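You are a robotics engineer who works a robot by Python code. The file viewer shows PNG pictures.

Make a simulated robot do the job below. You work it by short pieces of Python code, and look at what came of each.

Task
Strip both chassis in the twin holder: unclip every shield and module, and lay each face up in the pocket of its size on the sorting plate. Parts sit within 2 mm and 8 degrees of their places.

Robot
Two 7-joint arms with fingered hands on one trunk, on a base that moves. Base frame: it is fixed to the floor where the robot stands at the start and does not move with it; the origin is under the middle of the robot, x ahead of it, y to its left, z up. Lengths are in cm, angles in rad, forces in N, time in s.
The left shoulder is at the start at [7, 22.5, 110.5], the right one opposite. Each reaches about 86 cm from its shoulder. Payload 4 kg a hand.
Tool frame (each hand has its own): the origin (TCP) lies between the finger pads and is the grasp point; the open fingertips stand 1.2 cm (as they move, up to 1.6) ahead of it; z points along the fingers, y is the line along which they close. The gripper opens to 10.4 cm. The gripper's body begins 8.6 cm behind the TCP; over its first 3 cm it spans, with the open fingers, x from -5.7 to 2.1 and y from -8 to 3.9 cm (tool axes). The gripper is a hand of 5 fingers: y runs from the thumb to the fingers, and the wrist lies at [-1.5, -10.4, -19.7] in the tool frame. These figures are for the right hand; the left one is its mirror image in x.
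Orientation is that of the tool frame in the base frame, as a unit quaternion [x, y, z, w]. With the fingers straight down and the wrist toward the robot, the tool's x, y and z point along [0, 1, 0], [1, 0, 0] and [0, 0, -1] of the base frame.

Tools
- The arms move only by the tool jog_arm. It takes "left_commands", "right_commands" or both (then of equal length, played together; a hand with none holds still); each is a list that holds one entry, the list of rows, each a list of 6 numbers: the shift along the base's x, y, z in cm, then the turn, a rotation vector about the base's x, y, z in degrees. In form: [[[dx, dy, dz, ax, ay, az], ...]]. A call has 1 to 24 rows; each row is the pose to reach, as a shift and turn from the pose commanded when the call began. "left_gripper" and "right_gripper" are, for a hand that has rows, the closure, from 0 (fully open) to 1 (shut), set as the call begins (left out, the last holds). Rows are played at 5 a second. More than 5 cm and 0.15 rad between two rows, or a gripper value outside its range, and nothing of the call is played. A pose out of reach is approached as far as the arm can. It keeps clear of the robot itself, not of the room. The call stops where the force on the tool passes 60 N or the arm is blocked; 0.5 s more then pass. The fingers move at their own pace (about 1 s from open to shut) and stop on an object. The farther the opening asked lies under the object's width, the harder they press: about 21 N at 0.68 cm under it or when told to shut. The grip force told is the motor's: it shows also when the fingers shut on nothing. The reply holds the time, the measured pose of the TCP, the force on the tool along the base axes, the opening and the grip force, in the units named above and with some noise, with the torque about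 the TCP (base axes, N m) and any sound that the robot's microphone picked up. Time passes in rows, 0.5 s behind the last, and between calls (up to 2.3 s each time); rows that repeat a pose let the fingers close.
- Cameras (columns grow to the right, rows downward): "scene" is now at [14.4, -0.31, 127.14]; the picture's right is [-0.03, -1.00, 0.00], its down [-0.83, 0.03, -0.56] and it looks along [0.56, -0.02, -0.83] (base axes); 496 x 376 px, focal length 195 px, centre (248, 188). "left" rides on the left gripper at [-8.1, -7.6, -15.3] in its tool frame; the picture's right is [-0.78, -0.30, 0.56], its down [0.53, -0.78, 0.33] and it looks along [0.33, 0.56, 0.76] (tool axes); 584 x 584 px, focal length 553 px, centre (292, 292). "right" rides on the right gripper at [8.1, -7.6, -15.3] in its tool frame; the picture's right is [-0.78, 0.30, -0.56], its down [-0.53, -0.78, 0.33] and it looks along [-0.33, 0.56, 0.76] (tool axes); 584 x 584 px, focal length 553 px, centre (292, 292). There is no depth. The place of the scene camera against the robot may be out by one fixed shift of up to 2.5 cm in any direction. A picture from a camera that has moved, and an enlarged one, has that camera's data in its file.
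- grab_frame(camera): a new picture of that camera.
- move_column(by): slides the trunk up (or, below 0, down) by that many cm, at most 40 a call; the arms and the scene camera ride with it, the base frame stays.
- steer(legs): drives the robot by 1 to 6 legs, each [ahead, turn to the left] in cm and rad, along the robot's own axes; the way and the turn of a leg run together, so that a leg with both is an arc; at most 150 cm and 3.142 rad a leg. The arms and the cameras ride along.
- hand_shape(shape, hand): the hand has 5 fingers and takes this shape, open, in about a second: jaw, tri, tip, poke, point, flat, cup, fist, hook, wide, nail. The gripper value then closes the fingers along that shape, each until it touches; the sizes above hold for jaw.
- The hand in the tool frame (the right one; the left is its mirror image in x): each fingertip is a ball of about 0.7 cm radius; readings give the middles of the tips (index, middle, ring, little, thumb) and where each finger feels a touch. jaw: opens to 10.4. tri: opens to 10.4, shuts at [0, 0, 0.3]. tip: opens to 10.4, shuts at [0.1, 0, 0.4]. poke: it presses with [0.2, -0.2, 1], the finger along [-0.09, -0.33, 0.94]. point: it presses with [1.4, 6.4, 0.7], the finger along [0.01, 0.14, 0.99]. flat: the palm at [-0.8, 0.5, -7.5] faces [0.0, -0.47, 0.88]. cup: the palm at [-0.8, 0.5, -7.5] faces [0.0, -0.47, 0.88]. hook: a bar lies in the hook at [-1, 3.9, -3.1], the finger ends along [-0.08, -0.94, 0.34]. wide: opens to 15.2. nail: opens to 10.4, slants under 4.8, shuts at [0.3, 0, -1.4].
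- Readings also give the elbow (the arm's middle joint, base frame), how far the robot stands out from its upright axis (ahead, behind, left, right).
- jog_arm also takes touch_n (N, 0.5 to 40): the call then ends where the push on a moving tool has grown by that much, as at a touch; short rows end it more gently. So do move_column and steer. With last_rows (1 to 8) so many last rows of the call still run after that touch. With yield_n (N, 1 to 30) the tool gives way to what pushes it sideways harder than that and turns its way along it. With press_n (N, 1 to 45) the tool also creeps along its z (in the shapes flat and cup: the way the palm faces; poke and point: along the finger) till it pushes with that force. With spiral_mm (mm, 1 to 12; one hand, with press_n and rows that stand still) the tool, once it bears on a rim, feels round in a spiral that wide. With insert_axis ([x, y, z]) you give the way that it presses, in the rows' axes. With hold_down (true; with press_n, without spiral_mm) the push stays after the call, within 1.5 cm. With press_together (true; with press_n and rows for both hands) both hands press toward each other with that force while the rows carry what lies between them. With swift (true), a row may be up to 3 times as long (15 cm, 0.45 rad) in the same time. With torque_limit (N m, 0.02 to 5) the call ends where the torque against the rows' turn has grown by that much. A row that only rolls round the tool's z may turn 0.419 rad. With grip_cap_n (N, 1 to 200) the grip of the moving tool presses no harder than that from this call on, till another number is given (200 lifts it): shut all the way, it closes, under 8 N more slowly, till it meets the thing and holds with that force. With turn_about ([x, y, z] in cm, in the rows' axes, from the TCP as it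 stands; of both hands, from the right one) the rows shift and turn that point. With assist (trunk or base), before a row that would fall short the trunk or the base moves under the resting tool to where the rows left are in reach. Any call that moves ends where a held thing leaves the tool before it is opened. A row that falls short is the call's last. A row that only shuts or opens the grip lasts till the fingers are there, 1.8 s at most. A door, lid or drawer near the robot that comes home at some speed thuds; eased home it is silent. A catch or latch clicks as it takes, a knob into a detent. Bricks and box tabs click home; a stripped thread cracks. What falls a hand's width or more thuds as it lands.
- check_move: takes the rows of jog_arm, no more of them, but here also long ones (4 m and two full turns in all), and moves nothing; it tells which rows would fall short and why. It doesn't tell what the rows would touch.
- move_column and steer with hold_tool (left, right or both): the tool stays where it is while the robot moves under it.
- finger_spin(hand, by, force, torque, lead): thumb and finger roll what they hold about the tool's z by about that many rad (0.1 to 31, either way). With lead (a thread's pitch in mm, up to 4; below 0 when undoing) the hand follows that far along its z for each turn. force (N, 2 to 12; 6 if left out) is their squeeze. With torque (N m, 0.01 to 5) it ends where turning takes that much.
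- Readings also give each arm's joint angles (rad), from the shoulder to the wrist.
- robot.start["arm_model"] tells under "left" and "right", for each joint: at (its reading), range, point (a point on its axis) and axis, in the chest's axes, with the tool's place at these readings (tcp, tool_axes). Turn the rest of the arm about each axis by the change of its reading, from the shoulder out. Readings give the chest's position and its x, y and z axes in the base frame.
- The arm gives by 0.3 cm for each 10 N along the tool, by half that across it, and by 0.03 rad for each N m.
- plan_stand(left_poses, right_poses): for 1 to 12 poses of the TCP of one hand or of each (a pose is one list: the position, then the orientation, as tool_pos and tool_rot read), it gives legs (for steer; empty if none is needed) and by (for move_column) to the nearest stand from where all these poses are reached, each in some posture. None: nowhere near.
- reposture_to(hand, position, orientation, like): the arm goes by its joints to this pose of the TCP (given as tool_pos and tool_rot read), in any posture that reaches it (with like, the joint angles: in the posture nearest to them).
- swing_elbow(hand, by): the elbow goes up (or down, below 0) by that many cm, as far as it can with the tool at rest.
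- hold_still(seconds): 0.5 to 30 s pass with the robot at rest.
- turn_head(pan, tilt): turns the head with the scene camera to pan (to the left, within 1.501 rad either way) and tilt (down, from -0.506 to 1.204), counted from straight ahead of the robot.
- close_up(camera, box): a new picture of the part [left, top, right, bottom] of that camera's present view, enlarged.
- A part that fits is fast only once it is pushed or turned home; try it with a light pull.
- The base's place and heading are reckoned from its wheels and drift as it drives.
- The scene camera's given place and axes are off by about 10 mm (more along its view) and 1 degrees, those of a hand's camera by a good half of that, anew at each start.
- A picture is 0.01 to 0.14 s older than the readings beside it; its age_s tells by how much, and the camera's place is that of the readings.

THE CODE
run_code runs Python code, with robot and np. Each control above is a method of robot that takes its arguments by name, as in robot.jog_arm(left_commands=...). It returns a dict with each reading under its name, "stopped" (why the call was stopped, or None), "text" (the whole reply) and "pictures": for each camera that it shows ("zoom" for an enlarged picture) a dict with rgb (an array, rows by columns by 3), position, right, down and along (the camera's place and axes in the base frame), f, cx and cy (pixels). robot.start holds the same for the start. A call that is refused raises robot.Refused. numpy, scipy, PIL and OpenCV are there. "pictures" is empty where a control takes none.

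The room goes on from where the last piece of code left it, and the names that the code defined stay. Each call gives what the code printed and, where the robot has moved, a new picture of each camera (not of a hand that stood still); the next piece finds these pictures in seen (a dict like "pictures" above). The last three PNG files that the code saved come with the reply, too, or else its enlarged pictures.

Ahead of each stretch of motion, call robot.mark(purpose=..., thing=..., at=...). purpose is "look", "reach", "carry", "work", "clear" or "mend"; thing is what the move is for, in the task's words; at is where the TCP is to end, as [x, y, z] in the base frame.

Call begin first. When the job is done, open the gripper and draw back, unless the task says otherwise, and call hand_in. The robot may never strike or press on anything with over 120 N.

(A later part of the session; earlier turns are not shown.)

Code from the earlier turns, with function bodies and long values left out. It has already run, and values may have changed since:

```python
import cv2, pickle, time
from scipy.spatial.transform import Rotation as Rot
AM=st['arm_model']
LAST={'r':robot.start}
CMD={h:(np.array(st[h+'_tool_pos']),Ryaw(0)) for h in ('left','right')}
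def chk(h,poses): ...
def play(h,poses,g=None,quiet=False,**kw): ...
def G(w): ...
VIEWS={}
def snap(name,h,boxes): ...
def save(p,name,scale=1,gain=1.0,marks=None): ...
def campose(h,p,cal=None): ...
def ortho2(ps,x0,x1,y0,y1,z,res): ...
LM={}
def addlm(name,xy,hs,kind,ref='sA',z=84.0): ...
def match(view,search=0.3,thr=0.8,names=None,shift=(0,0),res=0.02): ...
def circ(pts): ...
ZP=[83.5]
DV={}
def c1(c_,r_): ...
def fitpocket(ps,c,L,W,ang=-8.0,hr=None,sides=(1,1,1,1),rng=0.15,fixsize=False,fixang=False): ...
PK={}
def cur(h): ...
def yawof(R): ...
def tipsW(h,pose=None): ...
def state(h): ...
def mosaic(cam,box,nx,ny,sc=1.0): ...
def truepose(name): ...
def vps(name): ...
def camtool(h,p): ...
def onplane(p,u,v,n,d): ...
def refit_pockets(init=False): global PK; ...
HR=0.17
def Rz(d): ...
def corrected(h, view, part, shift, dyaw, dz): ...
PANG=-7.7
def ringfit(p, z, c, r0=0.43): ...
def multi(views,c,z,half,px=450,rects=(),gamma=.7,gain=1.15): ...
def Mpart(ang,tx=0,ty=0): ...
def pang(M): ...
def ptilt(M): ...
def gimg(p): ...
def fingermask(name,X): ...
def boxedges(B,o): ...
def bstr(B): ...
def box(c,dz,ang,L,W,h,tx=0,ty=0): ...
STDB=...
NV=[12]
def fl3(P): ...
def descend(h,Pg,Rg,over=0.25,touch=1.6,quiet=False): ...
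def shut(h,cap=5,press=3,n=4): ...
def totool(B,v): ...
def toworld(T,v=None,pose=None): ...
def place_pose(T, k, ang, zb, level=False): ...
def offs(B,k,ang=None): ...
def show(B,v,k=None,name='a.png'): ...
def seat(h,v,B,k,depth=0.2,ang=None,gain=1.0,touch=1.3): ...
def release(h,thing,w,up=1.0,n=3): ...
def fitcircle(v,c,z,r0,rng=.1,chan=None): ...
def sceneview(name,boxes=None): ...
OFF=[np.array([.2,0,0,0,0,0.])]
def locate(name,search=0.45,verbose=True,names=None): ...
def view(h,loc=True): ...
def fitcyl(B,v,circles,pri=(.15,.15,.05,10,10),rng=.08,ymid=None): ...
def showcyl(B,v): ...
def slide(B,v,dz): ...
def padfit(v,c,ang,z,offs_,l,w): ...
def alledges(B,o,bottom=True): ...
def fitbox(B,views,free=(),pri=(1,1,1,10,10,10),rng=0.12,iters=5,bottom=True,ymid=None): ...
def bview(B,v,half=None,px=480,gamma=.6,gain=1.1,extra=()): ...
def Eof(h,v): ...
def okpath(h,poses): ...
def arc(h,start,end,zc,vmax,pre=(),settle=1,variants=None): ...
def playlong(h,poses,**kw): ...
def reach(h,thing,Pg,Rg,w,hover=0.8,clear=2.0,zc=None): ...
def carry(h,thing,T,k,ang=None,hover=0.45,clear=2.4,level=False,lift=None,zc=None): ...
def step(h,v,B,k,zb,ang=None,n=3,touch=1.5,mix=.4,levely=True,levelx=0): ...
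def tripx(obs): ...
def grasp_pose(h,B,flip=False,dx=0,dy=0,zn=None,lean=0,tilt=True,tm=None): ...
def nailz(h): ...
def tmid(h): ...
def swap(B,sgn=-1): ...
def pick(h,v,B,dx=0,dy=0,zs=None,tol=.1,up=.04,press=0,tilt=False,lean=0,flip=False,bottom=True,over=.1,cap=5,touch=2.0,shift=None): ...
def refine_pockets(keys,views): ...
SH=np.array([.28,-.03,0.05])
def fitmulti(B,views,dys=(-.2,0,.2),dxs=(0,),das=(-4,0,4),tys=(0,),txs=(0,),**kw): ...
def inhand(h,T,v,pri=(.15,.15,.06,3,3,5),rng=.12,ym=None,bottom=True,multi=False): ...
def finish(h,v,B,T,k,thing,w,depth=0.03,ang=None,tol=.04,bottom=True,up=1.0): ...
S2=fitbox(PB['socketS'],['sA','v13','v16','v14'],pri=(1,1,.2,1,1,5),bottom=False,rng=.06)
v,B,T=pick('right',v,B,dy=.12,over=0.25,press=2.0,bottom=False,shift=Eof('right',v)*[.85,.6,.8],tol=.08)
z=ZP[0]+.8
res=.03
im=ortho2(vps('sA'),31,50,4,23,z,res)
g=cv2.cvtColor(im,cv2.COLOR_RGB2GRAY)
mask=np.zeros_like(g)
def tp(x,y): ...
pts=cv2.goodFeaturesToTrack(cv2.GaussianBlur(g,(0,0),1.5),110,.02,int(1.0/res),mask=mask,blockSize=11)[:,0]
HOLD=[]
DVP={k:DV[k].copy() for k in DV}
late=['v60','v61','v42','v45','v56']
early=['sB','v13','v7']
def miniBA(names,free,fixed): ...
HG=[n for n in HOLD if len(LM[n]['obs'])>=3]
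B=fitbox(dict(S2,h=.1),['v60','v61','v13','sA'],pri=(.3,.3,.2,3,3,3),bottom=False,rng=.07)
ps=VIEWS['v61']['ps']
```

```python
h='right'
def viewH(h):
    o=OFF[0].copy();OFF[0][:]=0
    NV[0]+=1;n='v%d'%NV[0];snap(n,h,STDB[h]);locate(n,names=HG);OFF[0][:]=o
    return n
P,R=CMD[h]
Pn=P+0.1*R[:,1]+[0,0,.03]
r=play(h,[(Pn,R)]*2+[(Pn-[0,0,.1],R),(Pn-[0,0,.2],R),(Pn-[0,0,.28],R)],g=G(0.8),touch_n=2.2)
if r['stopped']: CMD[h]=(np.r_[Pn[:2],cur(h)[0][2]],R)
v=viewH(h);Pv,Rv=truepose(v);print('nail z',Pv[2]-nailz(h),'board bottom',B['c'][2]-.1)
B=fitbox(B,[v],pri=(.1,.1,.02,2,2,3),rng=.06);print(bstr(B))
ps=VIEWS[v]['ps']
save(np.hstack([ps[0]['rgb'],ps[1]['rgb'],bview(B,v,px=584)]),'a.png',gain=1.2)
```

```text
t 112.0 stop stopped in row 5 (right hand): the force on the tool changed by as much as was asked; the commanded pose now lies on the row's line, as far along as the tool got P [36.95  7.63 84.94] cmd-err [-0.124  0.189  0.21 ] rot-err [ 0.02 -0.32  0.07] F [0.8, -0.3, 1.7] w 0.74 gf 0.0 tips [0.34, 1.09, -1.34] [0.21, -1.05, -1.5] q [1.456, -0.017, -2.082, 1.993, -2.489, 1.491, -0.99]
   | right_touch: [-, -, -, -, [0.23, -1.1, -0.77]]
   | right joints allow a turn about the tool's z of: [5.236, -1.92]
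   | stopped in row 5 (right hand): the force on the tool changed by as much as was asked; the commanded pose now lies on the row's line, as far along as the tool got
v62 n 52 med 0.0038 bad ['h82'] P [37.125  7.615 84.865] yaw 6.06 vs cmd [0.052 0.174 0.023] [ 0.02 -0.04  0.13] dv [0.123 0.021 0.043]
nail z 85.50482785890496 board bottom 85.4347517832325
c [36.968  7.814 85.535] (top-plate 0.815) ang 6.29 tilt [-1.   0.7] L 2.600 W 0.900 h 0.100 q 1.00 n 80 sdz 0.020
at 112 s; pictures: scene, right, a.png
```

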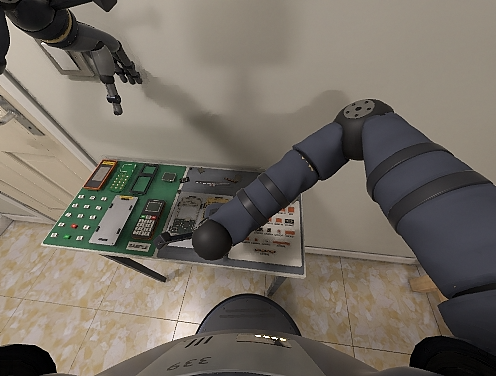

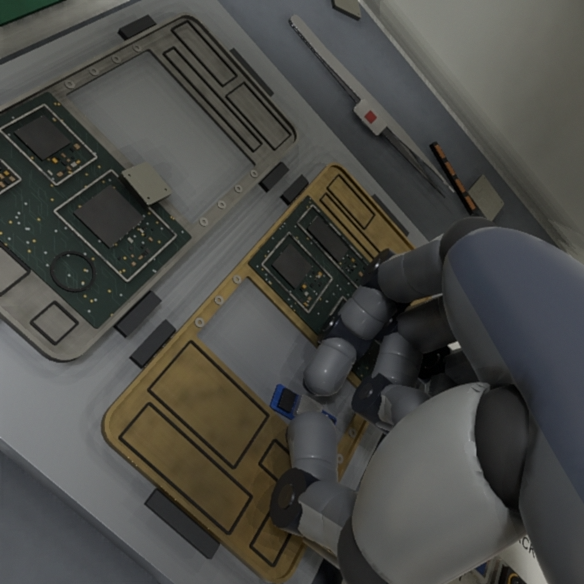

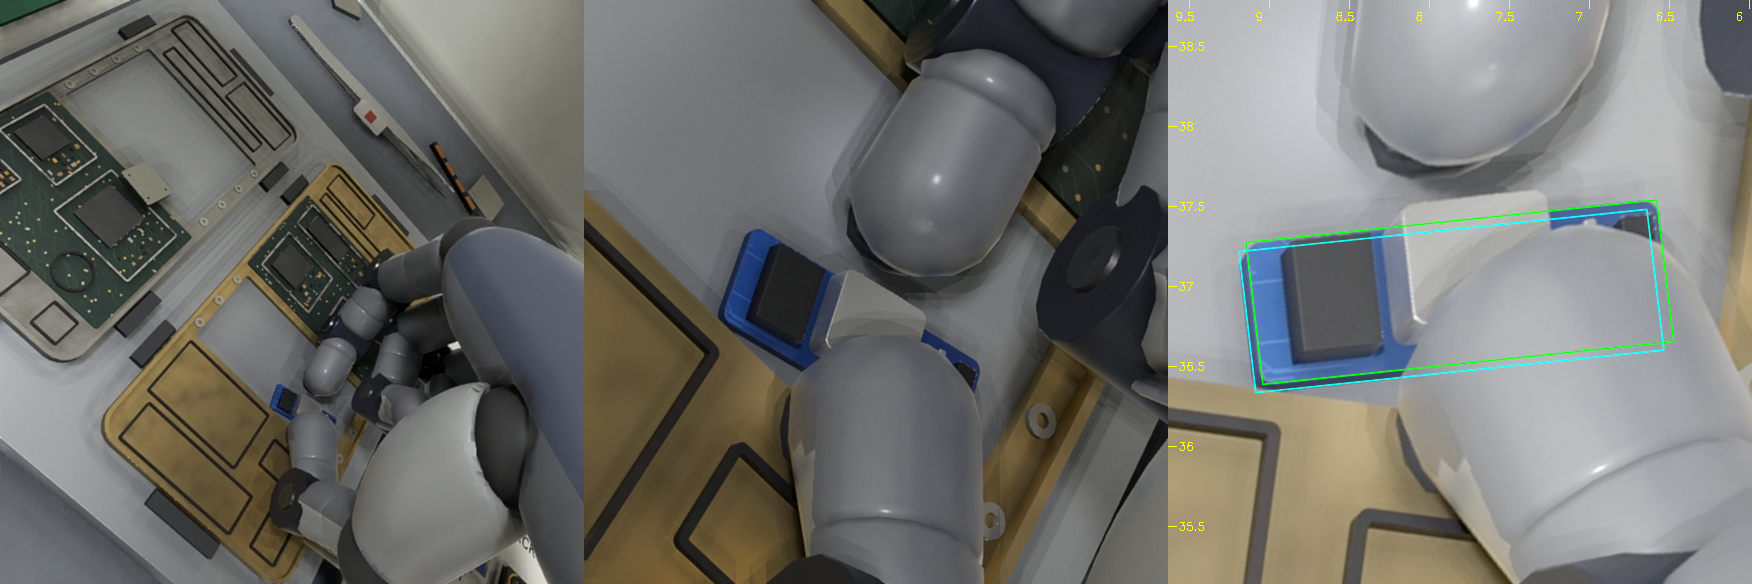

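```python
r=shut(h,cap=5,press=2.5)
v=viewH(h);Pv,Rv=truepose(v);print('nail z',Pv[2]-nailz(h),'board bottom',B['c'][2]-.1)
B=fitmulti(B,[v],pri=(.2,.2,.03,4,4,5),rng=.08,dys=(-.15,0,.15));print(bstr(B))
T=totool(B,v);print(T['c'])
ps=VIEWS[v]['ps']
save(np.hstack([ps[0]['rgb'],ps[1]['rgb'],bview(B,v,px=584)]),'a.png',gain=1.2)
```

```text
t 113.5 stop None P [36.96  7.62 84.93] cmd-err [-0.114  0.179  0.088] rot-err [ 0.02 -0.32  0.07] F [0.0, 0.1, 2.3] w 0.28 gf 5.2 tips [0.37, 0.79, -1.29] [0.32, -1.01, -1.49] q [1.456, -0.017, -2.082, 1.993, -2.489, 1.491, -0.99]
   | left_mean force: [0.25, 0.26, 0.03]
   | right_mean force: [0.36, -0.09, 2.28]
   | right_touch: [[0.19, 0.23, -0.86], -, -, -, [0.04, -0.71, -0.8]]
   | right joints allow a turn about the tool's z of: [5.236, -1.92]
v63 n 49 med 0.0036 bad ['h82'] P [37.137  7.6   84.861] yaw 6.04 vs cmd [0.063 0.159 0.059] [ 0.03 -0.05  0.11] dv [0.114 0.026 0.04 ]
nail z 85.45117967296639 board bottom 85.4350594490934
c [36.909  7.826 85.532] (top-plate 0.812) ang 6.20 tilt [-0.2  1.5] L 2.600 W 0.900 h 0.100 q 0.94 n 70 sdz 0.030
[ 0.249 -0.202 -0.671]
at 113 s; pictures: scene, right, a.png
```

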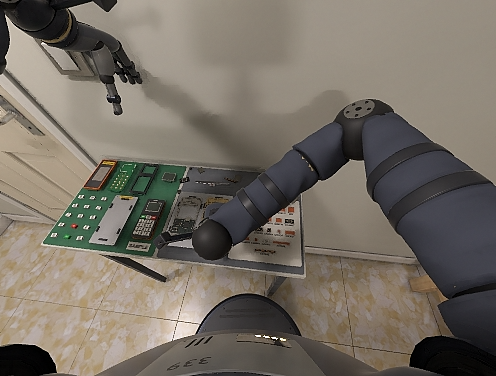

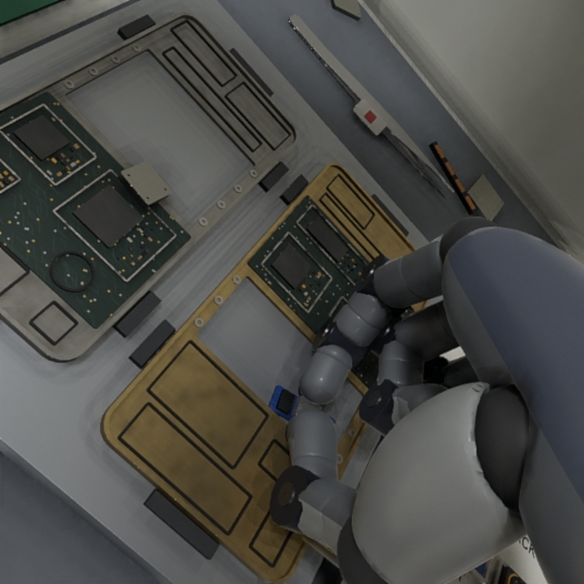

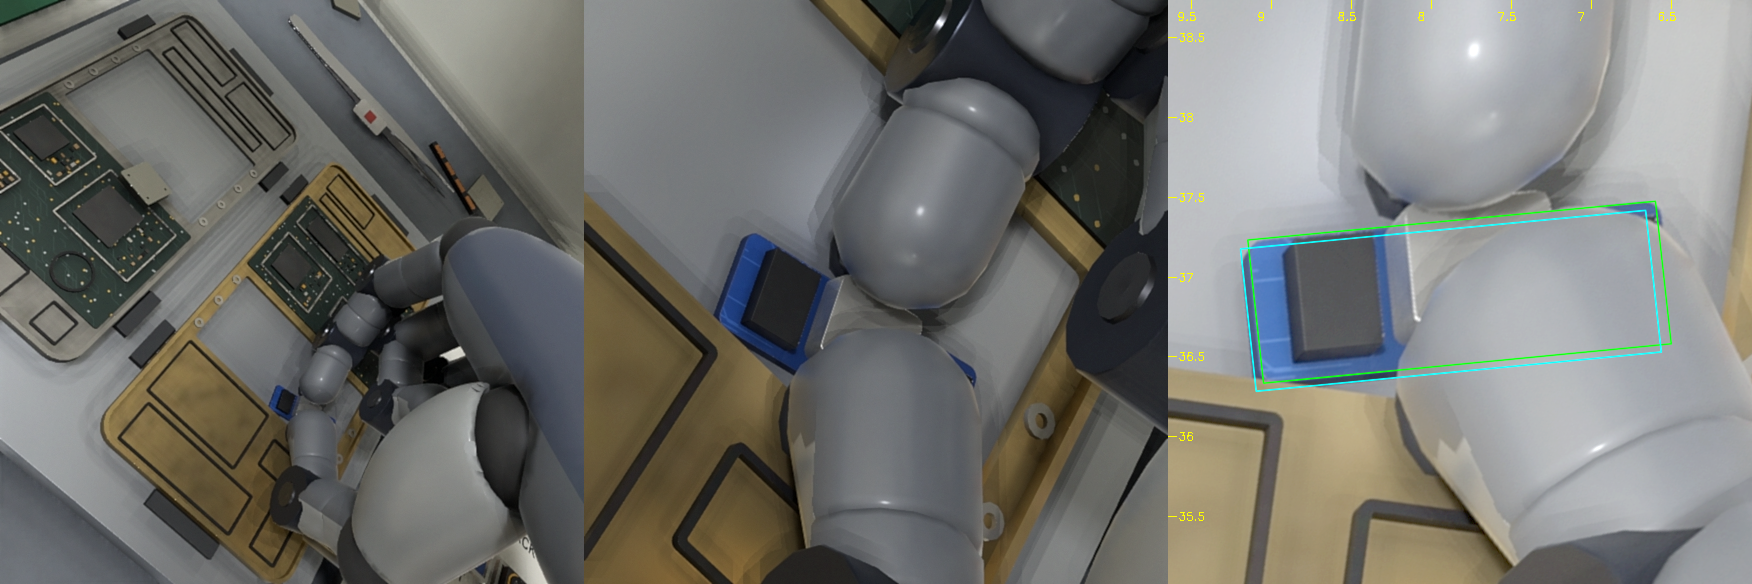

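```python
refine_pockets(['socketS'],['v%d'%i for i in range(50,60)])
r=carry(h,'small socket board',T,'socketS')
v=view(h);B,T=inhand(h,T,v,ym=None,multi=True);offs(B,'socketS');show(B,v,'socketS')
```

```text
socketS   1 shift [-0.017  0.001] sd [0. 0.] [-7.739  2.672  0.981]
t 116.3 stop None P [ 35.5  -13.58  84.53] cmd-err [ 0.025  0.089 -0.189] rot-err [0.01 0.16 0.15] F [0.7, -0.3, 0.7] w 0.27 gf 5.4 tips [0.41, 0.69, -1.33] [0.18, -1.05, -1.54] q [1.534, 0.548, -2.356, 2.41, -2.765, 1.51, -0.82]
   | left_mean force: [0.08, 0.08, 0.03]
   | right_mean force: [0.19, 0.03, -0.1]
   | right_touch: [[0.03, 0.2, -0.79], -, -, -, [-0.18, -0.58, -0.79]]
   | right joints allow a turn about the tool's z of: [4.887, -0.175]
v64 n 29 med 0.0006 bad [] P [ 35.742 -13.675  84.665] yaw -7.50 vs cmd [ 0.268 -0.006 -0.055] [-0.04  0.08  0.35] dv [0.225 0.101 0.116]
held: c [ 35.499 -13.397  85.332] (top-plate 0.612) ang -4.95 tilt [ -2.5 -10.8] L 2.600 W 0.900 h 0.100 q 1.00 n 78 sdz 0.053
   in tool: top [ 0.242 -0.278 -0.667] bottom z -0.569 tips mid [ 0.295 -0.18  -1.435]
   off pocket [-0.096  0.006] turn 2.75 bottom over rim 0.344
at 116 s; pictures: scene, right, a.png
```

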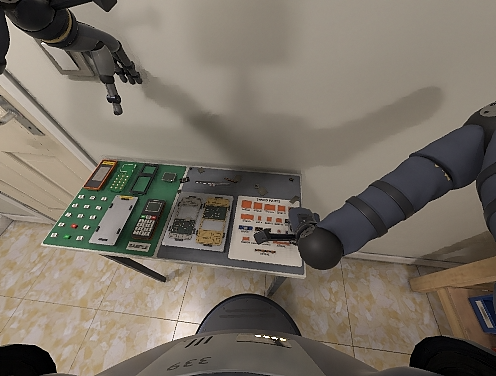

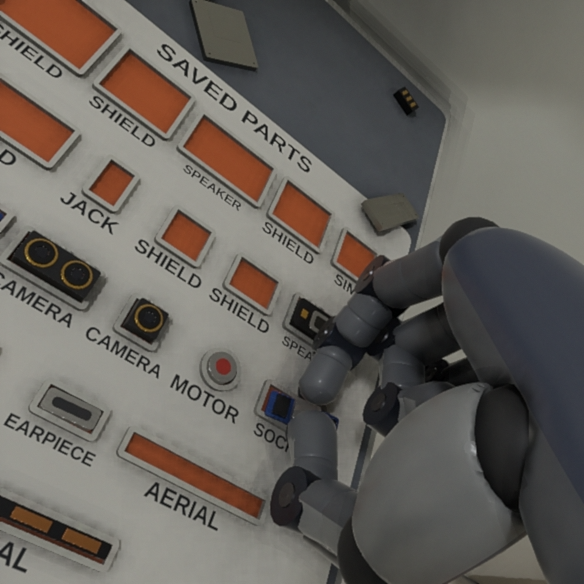

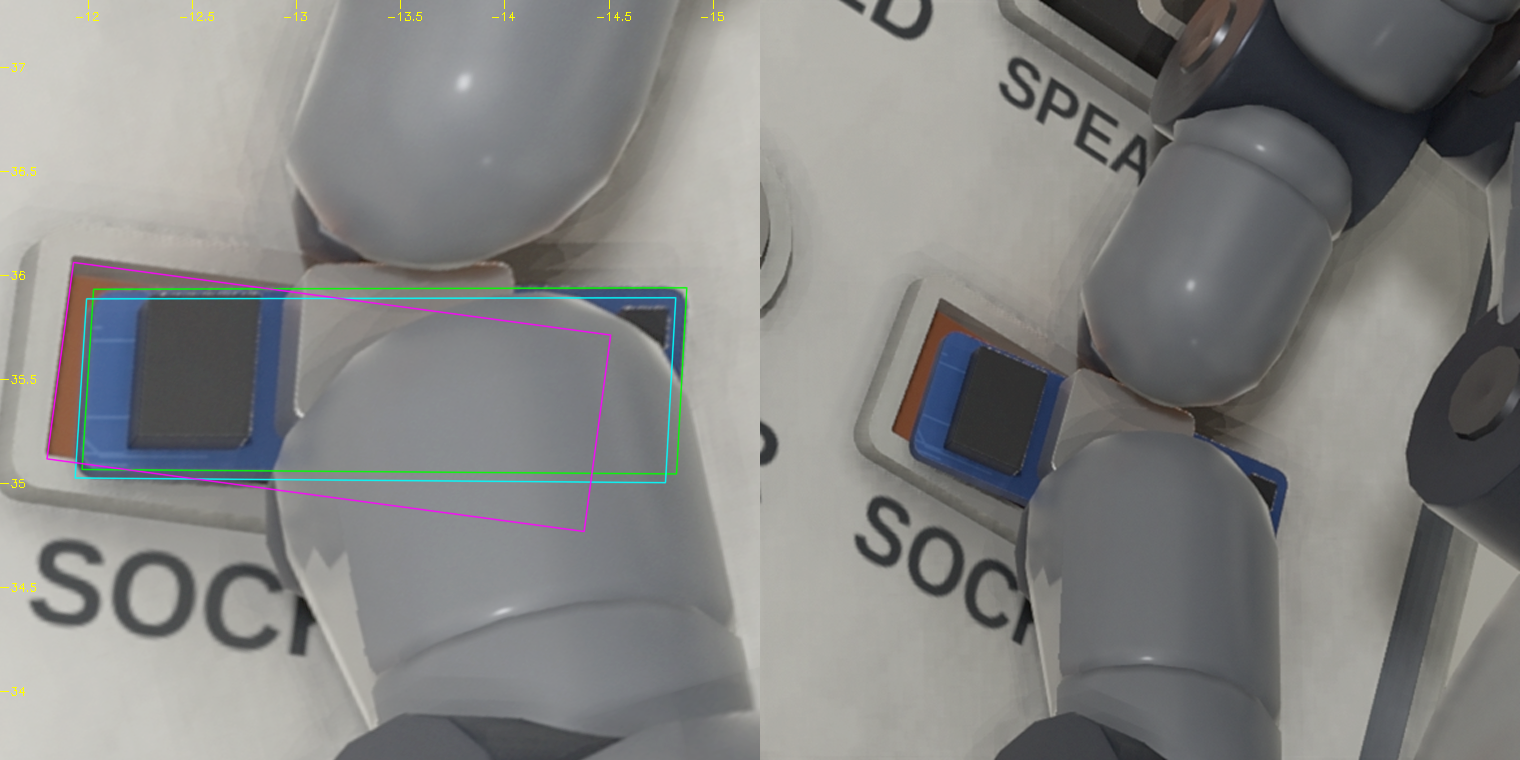

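```python
r=step(h,v,B,'socketS',0.14,n=4,touch=2.0)
v=view(h);B,T=inhand(h,T,v,pri=(.1,.1,.05,3,4,4),rng=.05);offs(B,'socketS');show(B,v,'socketS')
```

```text
off pocket [-0.096  0.006] turn 2.75 bottom over rim 0.344
Traceback (most recent call last):
  File "code98", line 1, in <module>
    r=step(h,v,B,'socketS',0.14,n=4,touch=2.0)
  File "code65", line 9, in step
    r=play(h,[first]+[(Pn,Rn)]*(n-1),**({'touch_n':touch} if touch else {}))
  File "code11", line 46, in play
    r=robot.jog_arm(**a,**kw);LAST['r']=r
Refused: row 1 steps farther than a row can; nothing moved
at 116 s; pictures: scene
```

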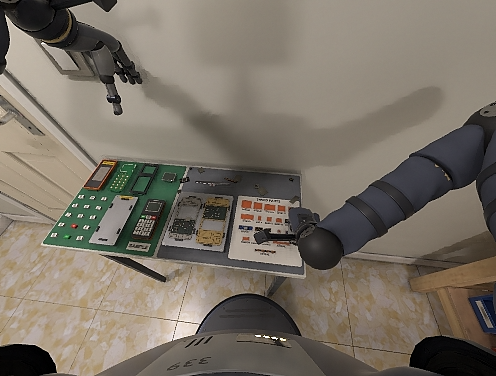

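```python
def step(h,v,B,k,zb,ang=None,n=3,touch=2.0,mix=.4,levely=True,levelx=0):
    ang=PANG if ang is None else ang
    d,da,cb=offs(B,k,ang);Pv,Rv=truepose(v);Pc,Rc=CMD[h]
    tx,ty=ptilt(B['M']);Mt=Mpart(ang,tx*(1-levelx),0 if (levely and abs(ty)>.8) else ty);Q=Mt@B['M'].T
    E=Pv-Pc;dE=np.r_[mix*(E-SH)[:2],0]
    off=Pv-cb;Pn=Pc+Q@off-off+np.r_[-d,ZP[0]+HR+zb-cb[2]]+dE;Rn=Q@Rc
    rv=Rot.from_matrix(Q).as_rotvec();m=max(1,int(np.ceil(np.linalg.norm(rv)/.08)))
    poses=[]
    for i in range(1,m+1):
        f=i/m;poses.append((np.r_[Pc[:2]+(Pn-Pc)[:2]*f,Pc[2]+(Pn[2]-Pc[2])*.4*f],Rot.from_rotvec(rv*f).as_matrix()@Rc))
    r=play(h,poses+[(Pn,Rn)]*(n-1),**({'touch_n':touch} if touch else {}))
    if r['stopped']:CMD[h]=(np.r_[Pn[:2],Pn[2]+.03],Rn)
    return r
r=step(h,v,B,'socketS',0.14,n=3,touch=2.0)
v=view(h);B,T=inhand(h,T,v,pri=(.1,.1,.05,3,4,4),rng=.05);offs(B,'socketS');show(B,v,'socketS')
```

```text
off pocket [-0.096  0.006] turn 2.75 bottom over rim 0.344
t 117.8 stop None P [ 35.68 -13.3   84.58] cmd-err [0.114 0.269 0.099] rot-err [-1.66  0.65  0.14] F [0.1, 0.3, 0.4] w 0.28 gf 4.7 tips [0.41, 0.69, -1.33] [0.13, -1.08, -1.59] q [1.672, 0.483, -2.555, 2.423, -2.866, 1.351, -0.508]
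   | right_touch: [[0.03, 0.24, -0.88], -, -, -, [-0.09, -0.49, -0.84]]
   | right joints allow a turn about the tool's z of: [4.712, 0.0]
v65 n 29 med 0.0005 bad [] P [ 35.955 -13.357  84.686] yaw -11.00 vs cmd [0.389 0.212 0.205] [-1.72  0.7   0.07] dv [ 0.279 -0.045  0.12 ]
held: c [ 35.723 -13.18   85.385] (top-plate 0.665) ang -6.93 tilt [ 0.5 -2. ] L 2.600 W 0.900 h 0.100 q 0.87 n 39 sdz 0.048
   in tool: top [ 0.236 -0.272 -0.667] bottom z -0.569 tips mid [ 0.27  -0.195 -1.46 ]
   off pocket [0.135 0.238] turn 0.77 bottom over rim 0.395
at 118 s; pictures: scene, right, a.png
```

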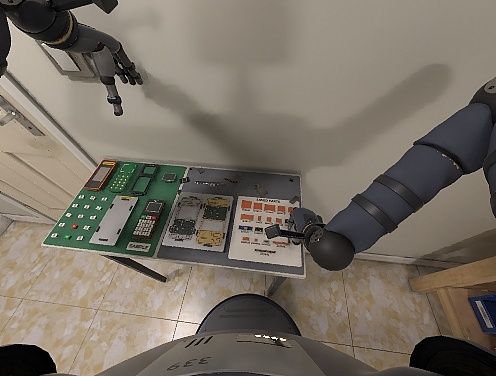

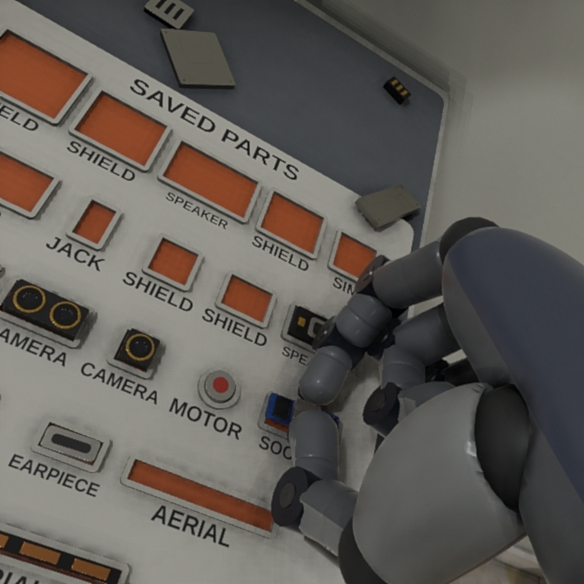

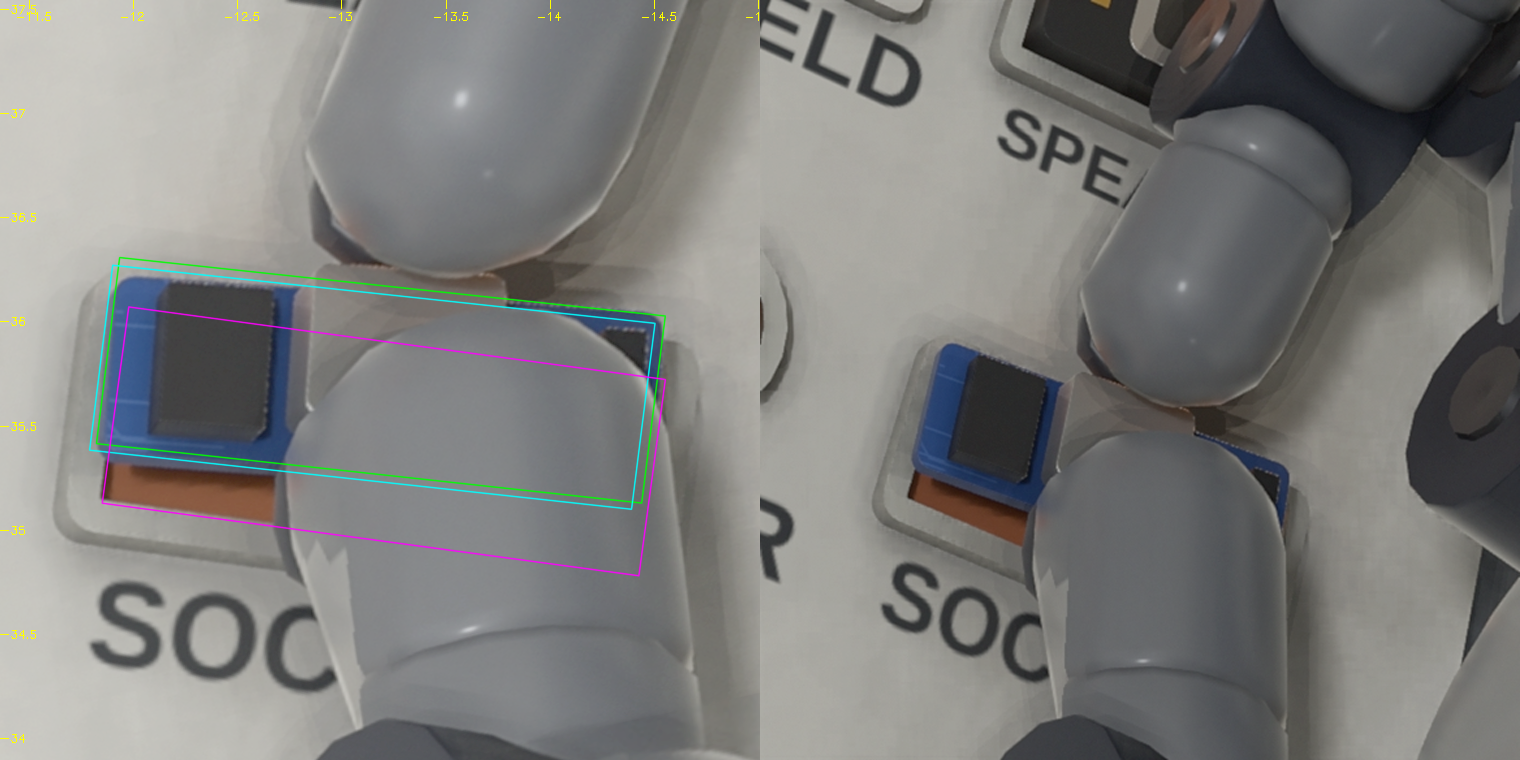

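```python
B,T=inhand(h,T,v,pri=(.12,.12,.06,4,4,5),rng=.1,multi=True);offs(B,'socketS');show(B,v,'socketS')
print(AM['right']['range'])
print(LAST['r']['text'])
Pc,Rc=CMD[h]
for a in (0,2,4,6,8):
    Rn=Rot.from_rotvec(Rc[:,1]*np.radians(-a)).as_matrix()@Rc
    print(a,np.degrees(np.arccos(-Rn[2,2])).round(1),chk(h,[(Pc,Rn)])[:300])
```

```text
held: c [ 35.707 -13.206  85.383] (top-plate 0.663) ang -5.24 tilt [-5.7 -2.2] L 2.600 W 0.900 h 0.100 q 1.00 n 80 sdz 0.055
   in tool: top [ 0.208 -0.283 -0.668] bottom z -0.571 tips mid [ 0.27  -0.195 -1.46 ]
   off pocket [0.108 0.214] turn 2.46 bottom over rim 0.393
[[-1.15192, 2.96706], [-0.40143, 2.56563], [-2.56563, 2.56563], [0.03491, 2.51327], [-2.86234, 2.86234], [-2.00713, 2.00713], [-3.00197, 3.00197]]
time_s: 117.8
left_tool_pos: [55.14, 23.93, 115.79]
left_tool_rot: [0.707, 0.707, 0.0, 0.0]
left_wrist_force: [-0.5, -0.7, -0.2]
left_ft_torque: [0.01, 0.0, -0.03]
left_gripper_width: 10.36
left_gripper_force: 0.1
left_shape: jaw
left_fingertips: [[-0.56, 5.83, 0.33], [1.11, 5.91, 0.41], [2.78, 5.99, -0.02], [4.23, 5.69, -1.96], [0.06, -5.84, 0.22]]
left_joint angles: [1.255, 0.794, -0.702, 1.918, 1.004, -1.826, 0.763]
left_elbow: [30.32, 45.1, 116.27]
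right_tool_pos: [35.68, -13.3, 84.58]
right_tool_rot: [0.769, 0.634, 0.056, -0.056]
right_wrist_force: [0.1, 0.3, 0.4]
right_ft_torque: [0.02, -0.02, 0.01]
right_gripper_width: 0.28
right_gripper_force: 4.7
right_shape: nail
right_fingertips: [[0.41, 0.69, -1.33], [-0.79, -0.31, -5.65], [-2.57, -0.44, -6.41], [-3.71, -0.61, -6.87], [0.13, -1.08, -1.59]]
right_touch: [[0.03, 0.24, -0.88], -, -, -, [-0.09, -0.49, -0.84]]
right_joint angles: [1.672, 0.483, -2.555, 2.423, -2.866, 1.351, -0.508]
right_elbow: [36.73, -36.51, 123.45]
right joints allow a turn about the tool's z of: [4.712, 0.0]
trunk travel left (down, up): [-71.6, 22.4]
robot x, y, heading: [0.2, -0.16, -0.0]
stands out: [62.8, 27.0, 53.3, 44.4]
chest position: [0.11, 0.07, 122.25]
chest axes: [[1.0, 0.0, -0.0003], [0.0, 1.0, -0.0003], [0.0003, 0.0003, 1.0]]
head pan, tilt: [-0.033, 0.974]
0 10.8 every row is in reach
right fingertips at the last pose, as now bent (base frame): [[36.4, -13.2, 86.0], [35.1, -15.0, 90.1], [34.5, -16.6, 90.6], [34.2, -17.8, 90.9], [34.5, -13.1, 86.3]]
2 8.8 every row is in reach
right fingertips at the last pose, as now bent (base frame): [[36.4, -13.2, 86.0], [35.1, -14.8, 90.2], [34.6, -16.4, 90.7], [34.3, -17.6, 91.1], [34.6, -13.1, 86.3]]
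4 6.8 every row is in reach
right fingertips at the last pose, as now bent (base frame): [[36.4, -13.1, 86.0], [35.1, -14.6, 90.3], [34.6, -16.2, 90.8], [34.3, -17.4, 91.2], [34.6, -13.0, 86.3]]
6 4.8 every row is in reach
right fingertips at the last pose, as now bent (base frame): [[36.4, -13.1, 86.0], [35.2, -14.4, 90.3], [34.7, -16.0, 90.9], [34.3, -17.1, 91.4], [34.6, -12.9, 86.3]]
8 2.8 every row is in reach
right fingertips at the last pose, as now bent (base frame): [[36.4, -13.0, 85.9], [35.2, -14.2, 90.3], [34.7, -15.7, 91.0], [34.4, -16.9, 91.5], [34.6, -12.9, 86.3]]
at 118 s; pictures: scene, a.png
```

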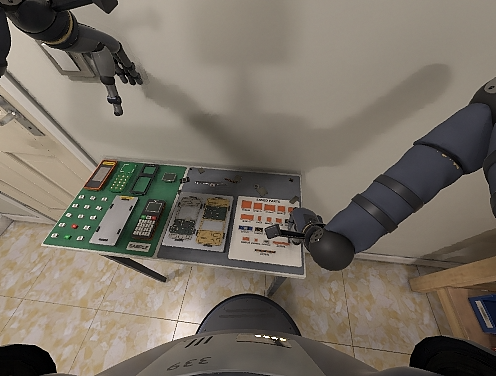

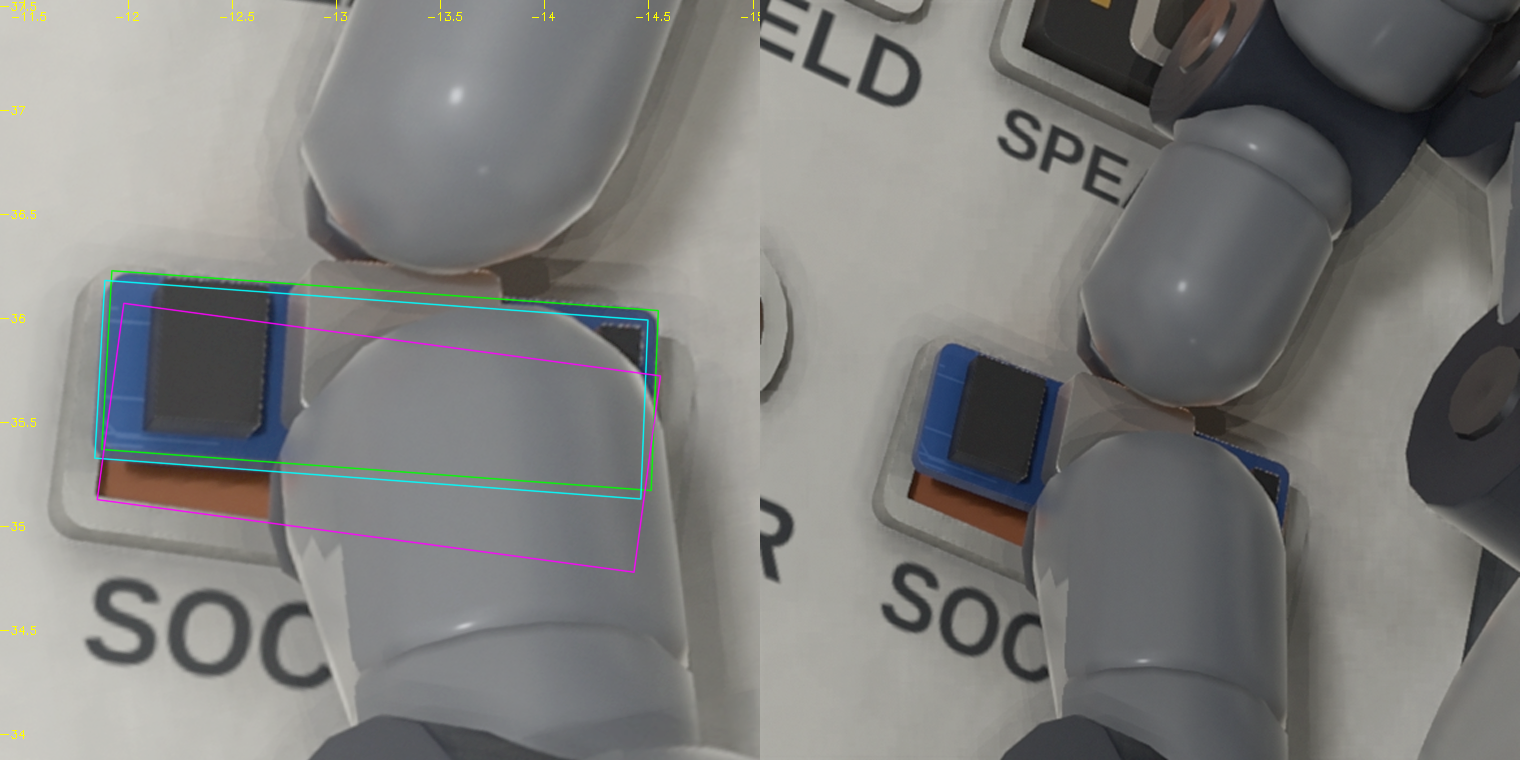

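```python
def stepabs(h,v,B,k,zb,ang=None,tx=None,ty=0,n=3,touch=2.0,sh=None,dxy=(0,0)):
    ang=PANG if ang is None else ang;sh=SH if sh is None else sh
    d,da,cb=offs(B,k,ang);Pv,Rv=truepose(v);Pc,Rc=CMD[h]
    tx0,ty0=ptilt(B['M']);Q=Mpart(ang,tx0 if tx is None else tx,ty)@B['M'].T
    Pn=np.r_[PK[k][0]+dxy,ZP[0]+HR+zb]+Q@(Pv-cb)-sh;Rn=Rz(-.15)@Q@Rv
    rv=Rot.from_matrix(Rn@Rc.T).as_rotvec();m=max(1,int(np.ceil(np.linalg.norm(rv)/.08)))
    poses=[(np.r_[Pc[:2]+(Pn-Pc)[:2]*i/m,max(Pn[2],Pc[2]+(Pn[2]-Pc[2])*.4*i/m)],Rot.from_rotvec(rv*i/m).as_matrix()@Rc) for i in range(1,m+1)]
    r=play(h,poses+[(Pn,Rn)]*(n-1),**({'touch_n':touch} if touch else {}))
    if r['stopped']:CMD[h]=(np.r_[Pn[:2],Pn[2]+.03],Rn)
    return r
r=stepabs(h,v,B,'socketS',0.2,ty=-4.5)
v=view(h);B,T=inhand(h,T,v,pri=(.1,.1,.05,3,4,4),rng=.08,multi=True);offs(B,'socketS');show(B,v,'socketS')
```

```text
off pocket [0.108 0.214] turn 2.46 bottom over rim 0.393
t 119.0 stop None P [ 35.55 -13.27  84.54] cmd-err [-0.007  0.306  0.092] rot-err [-1.64  0.88  0.13] F [0.3, 0.6, -0.2] w 0.28 gf 5.1 tips [0.41, 0.69, -1.33] [0.13, -1.08, -1.59] q [1.623, 0.478, -2.454, 2.409, -2.74, 1.44, -0.586]
   | right_touch: [[-0.05, 0.26, -0.78], -, -, -, [-0.18, -0.55, -0.73]]
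   | right joints allow a turn about the tool's z of: [4.887, -0.175]
v66 n 28 med 0.0006 bad [] P [ 35.896 -13.372  84.619] yaw -13.38 vs cmd [0.339 0.204 0.171] [-1.74  0.9   0.28] dv [ 0.189 -0.062  0.114]
held: c [ 35.672 -13.158  85.307] (top-plate 0.587) ang -8.30 tilt [-6.4 -6.2] L 2.600 W 0.900 h 0.100 q 1.00 n 80 sdz 0.046
   in tool: top [ 0.213 -0.281 -0.667] bottom z -0.570 tips mid [ 0.27  -0.195 -1.46 ]
   off pocket [0.071 0.255] turn -0.60 bottom over rim 0.318
at 119 s; pictures: scene, right, a.png
```

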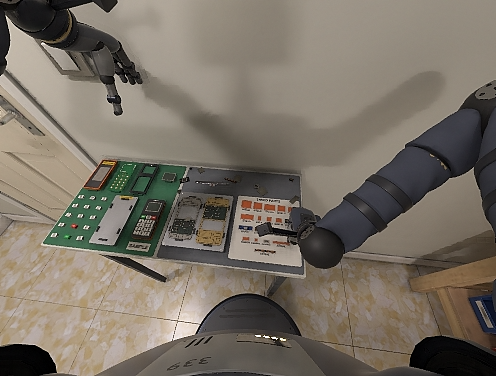

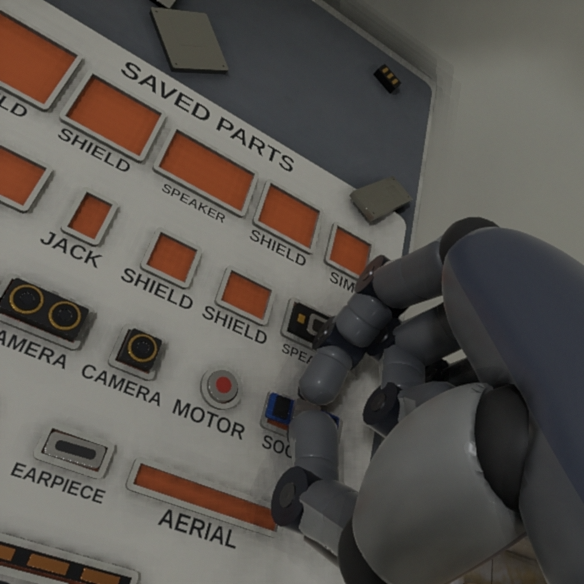

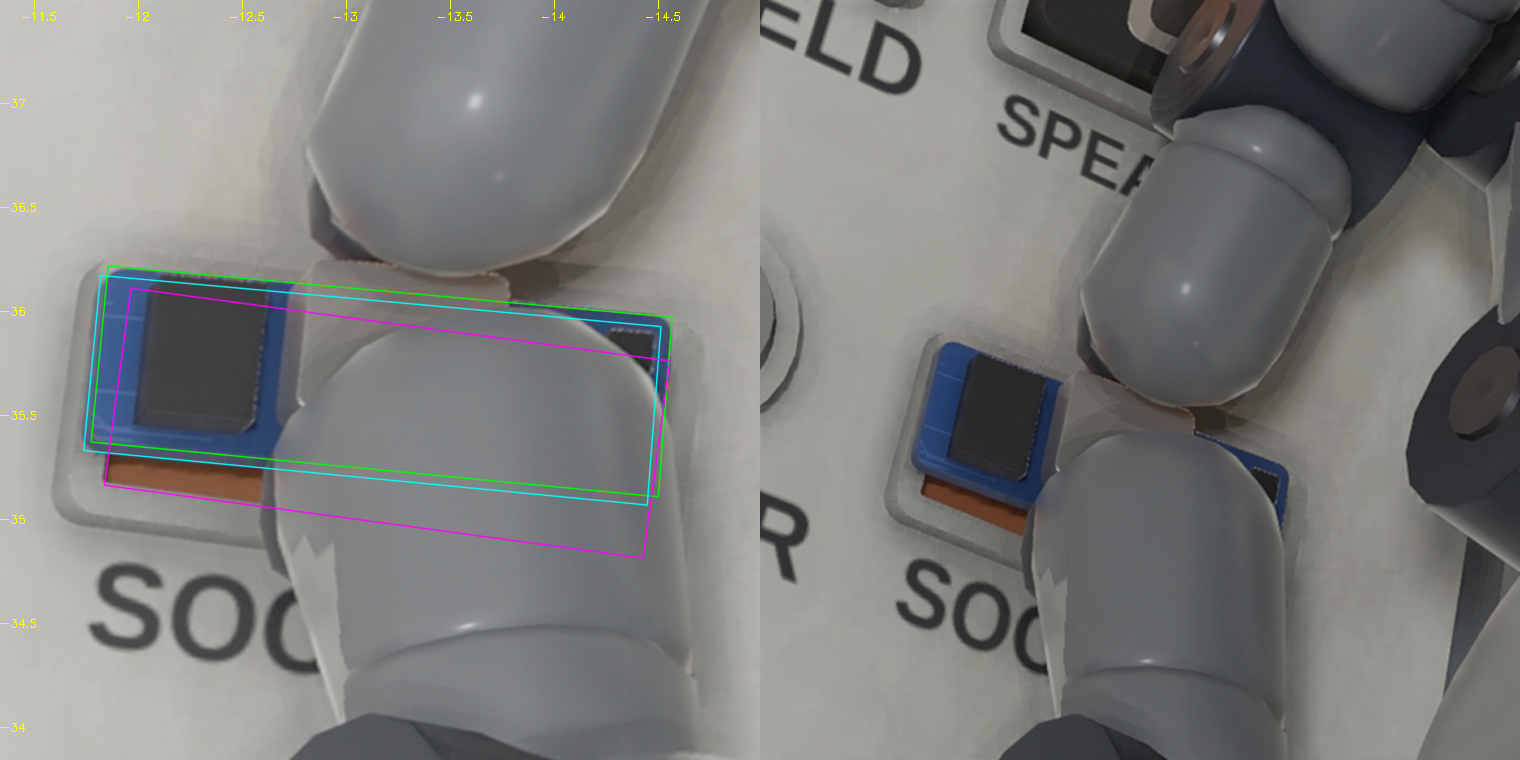

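```python
def resync(h,v):
    Pv,Rv=truepose(v);CMD[h]=(Pv-SH,Rz(-.15)@Rv)
resync(h,v)
r=stepabs(h,v,B,'socketS',0.17,ty=-4.5)
v=view(h);B,T=inhand(h,T,v,pri=(.1,.1,.04,3,4,4),rng=.05);offs(B,'socketS');show(B,v,'socketS')
```

```text
off pocket [0.071 0.255] turn -0.60 bottom over rim 0.318
t 120.0 stop None P [ 35.63 -13.49  84.37] cmd-err [ 0.082  0.089 -0.046] rot-err [ 0.03 -0.39 -0.11] F [0.1, 0.8, -0.8] w 0.28 gf 4.7 tips [0.41, 0.69, -1.33] [0.13, -1.08, -1.59] q [1.583, 0.552, -2.424, 2.421, -2.8, 1.443, -0.628]
   | right_touch: [[-0.01, 0.19, -0.81], -, -, -, [-0.2, -0.55, -0.79]]
   | right joints allow a turn about the tool's z of: [4.887, 0.0]
v67 n 28 med 0.0007 bad [] P [ 35.875 -13.573  84.518] yaw -13.32 vs cmd [0.328 0.006 0.102] [ 0.02 -0.32  0.02] dv [ 0.138 -0.075  0.063]
held: c [ 35.648 -13.373  85.214] (top-plate 0.494) ang -8.42 tilt [-6.3 -4.4] L 2.600 W 0.900 h 0.100 q 0.99 n 80 sdz 0.037
   in tool: top [ 0.22  -0.28  -0.671] bottom z -0.573 tips mid [ 0.27  -0.195 -1.46 ]
   off pocket [0.047 0.043] turn -0.72 bottom over rim 0.225
at 120 s; pictures: scene, a.png
```

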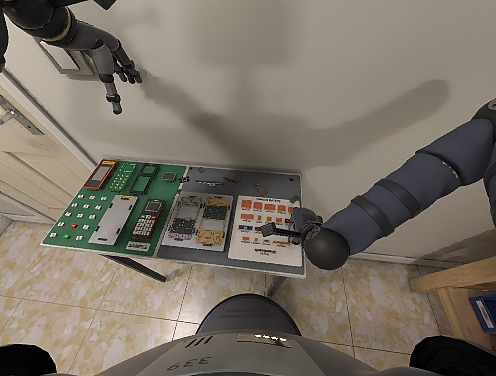

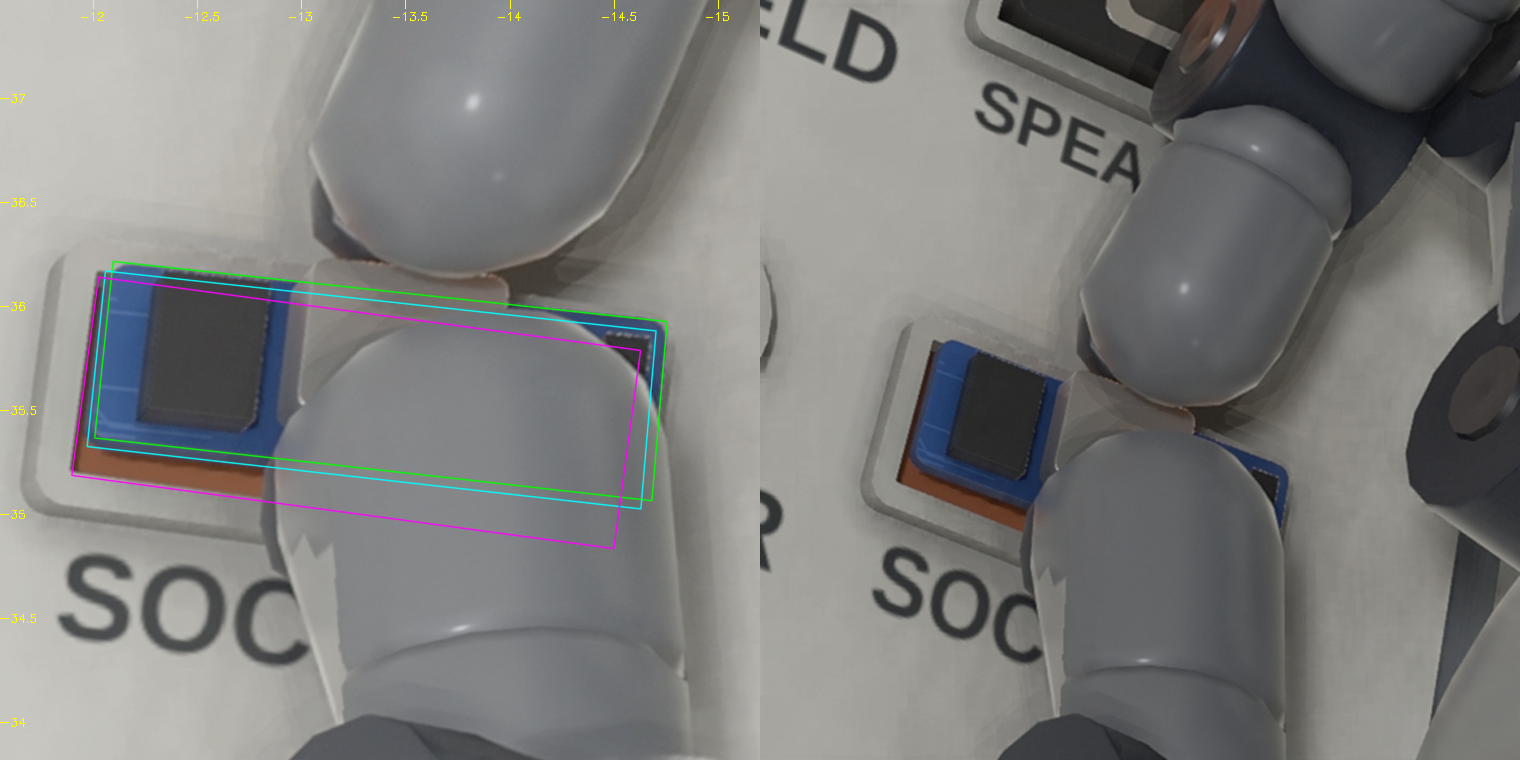

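```python
v,B,T=finish(h,v,B,T,'socketS','small socket board',0.75,depth=0.02)
```

```text
off pocket [0.047 0.043] turn -0.72 bottom over rim 0.225
t 121.2 stop None P [ 35.51 -13.51  84.3 ] cmd-err [-0.007  0.096  0.129] rot-err [ 0.05 -0.26 -0.24] F [0.7, -0.6, -0.5] w 0.28 gf 5.4 tips [0.41, 0.69, -1.33] [0.13, -1.08, -1.59] q [1.477, 0.634, -2.325, 2.412, -2.84, 1.473, -0.749]
   | right_touch: [[-0.01, 0.18, -0.8], -, -, -, [-0.21, -0.54, -0.86]]
   | right joints allow a turn about the tool's z of: [4.887, 0.0]
v68 n 28 med 0.0006 bad [] P [ 35.806 -13.627  84.297] yaw -12.85 vs cmd [ 0.289 -0.021  0.125] [ 0.02 -0.28 -0.22] dv [ 0.106 -0.156  0.046]
held: c [ 35.582 -13.426  84.992] (top-plate 0.272) ang -8.71 tilt [-6.3 -4.5] L 2.600 W 0.900 h 0.100 q 0.99 n 79 sdz 0.015
   in tool: top [ 0.223 -0.276 -0.67 ] bottom z -0.572 tips mid [ 0.27  -0.195 -1.46 ]
   off pocket [-0.019 -0.01 ] turn -1.01 bottom over rim 0.003
t 123.1 stop None P [ 35.58 -13.63  85.23] cmd-err [ 0.063 -0.024  0.059] rot-err [ 0.05 -0.26 -0.24] F [1.1, -0.6, -0.1] w 0.88 gf 0.1 tips [0.29, 1.23, -1.36] [0.25, -1.24, -1.48] q [1.499, 0.641, -2.313, 2.433, -2.813, 1.48, -0.757]
   | right joints allow a turn about the tool's z of: [4.887, 0.0]
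v69 n 28 med 0.0006 bad [] P [ 35.857 -13.599  85.269] yaw -12.81 vs cmd [0.34  0.007 0.098] [ 0.   -0.28 -0.19] dv [ 0.162 -0.018  0.016]
lies: c [ 35.605 -13.45   84.822] (top-plate 0.101) ang -6.67 tilt [-1.3 -0.2] L 2.600 W 0.900 h 0.100 q 1.00 n 49 sdz 0.048
at 123 s; pictures: scene, right, a.png, b.png
```

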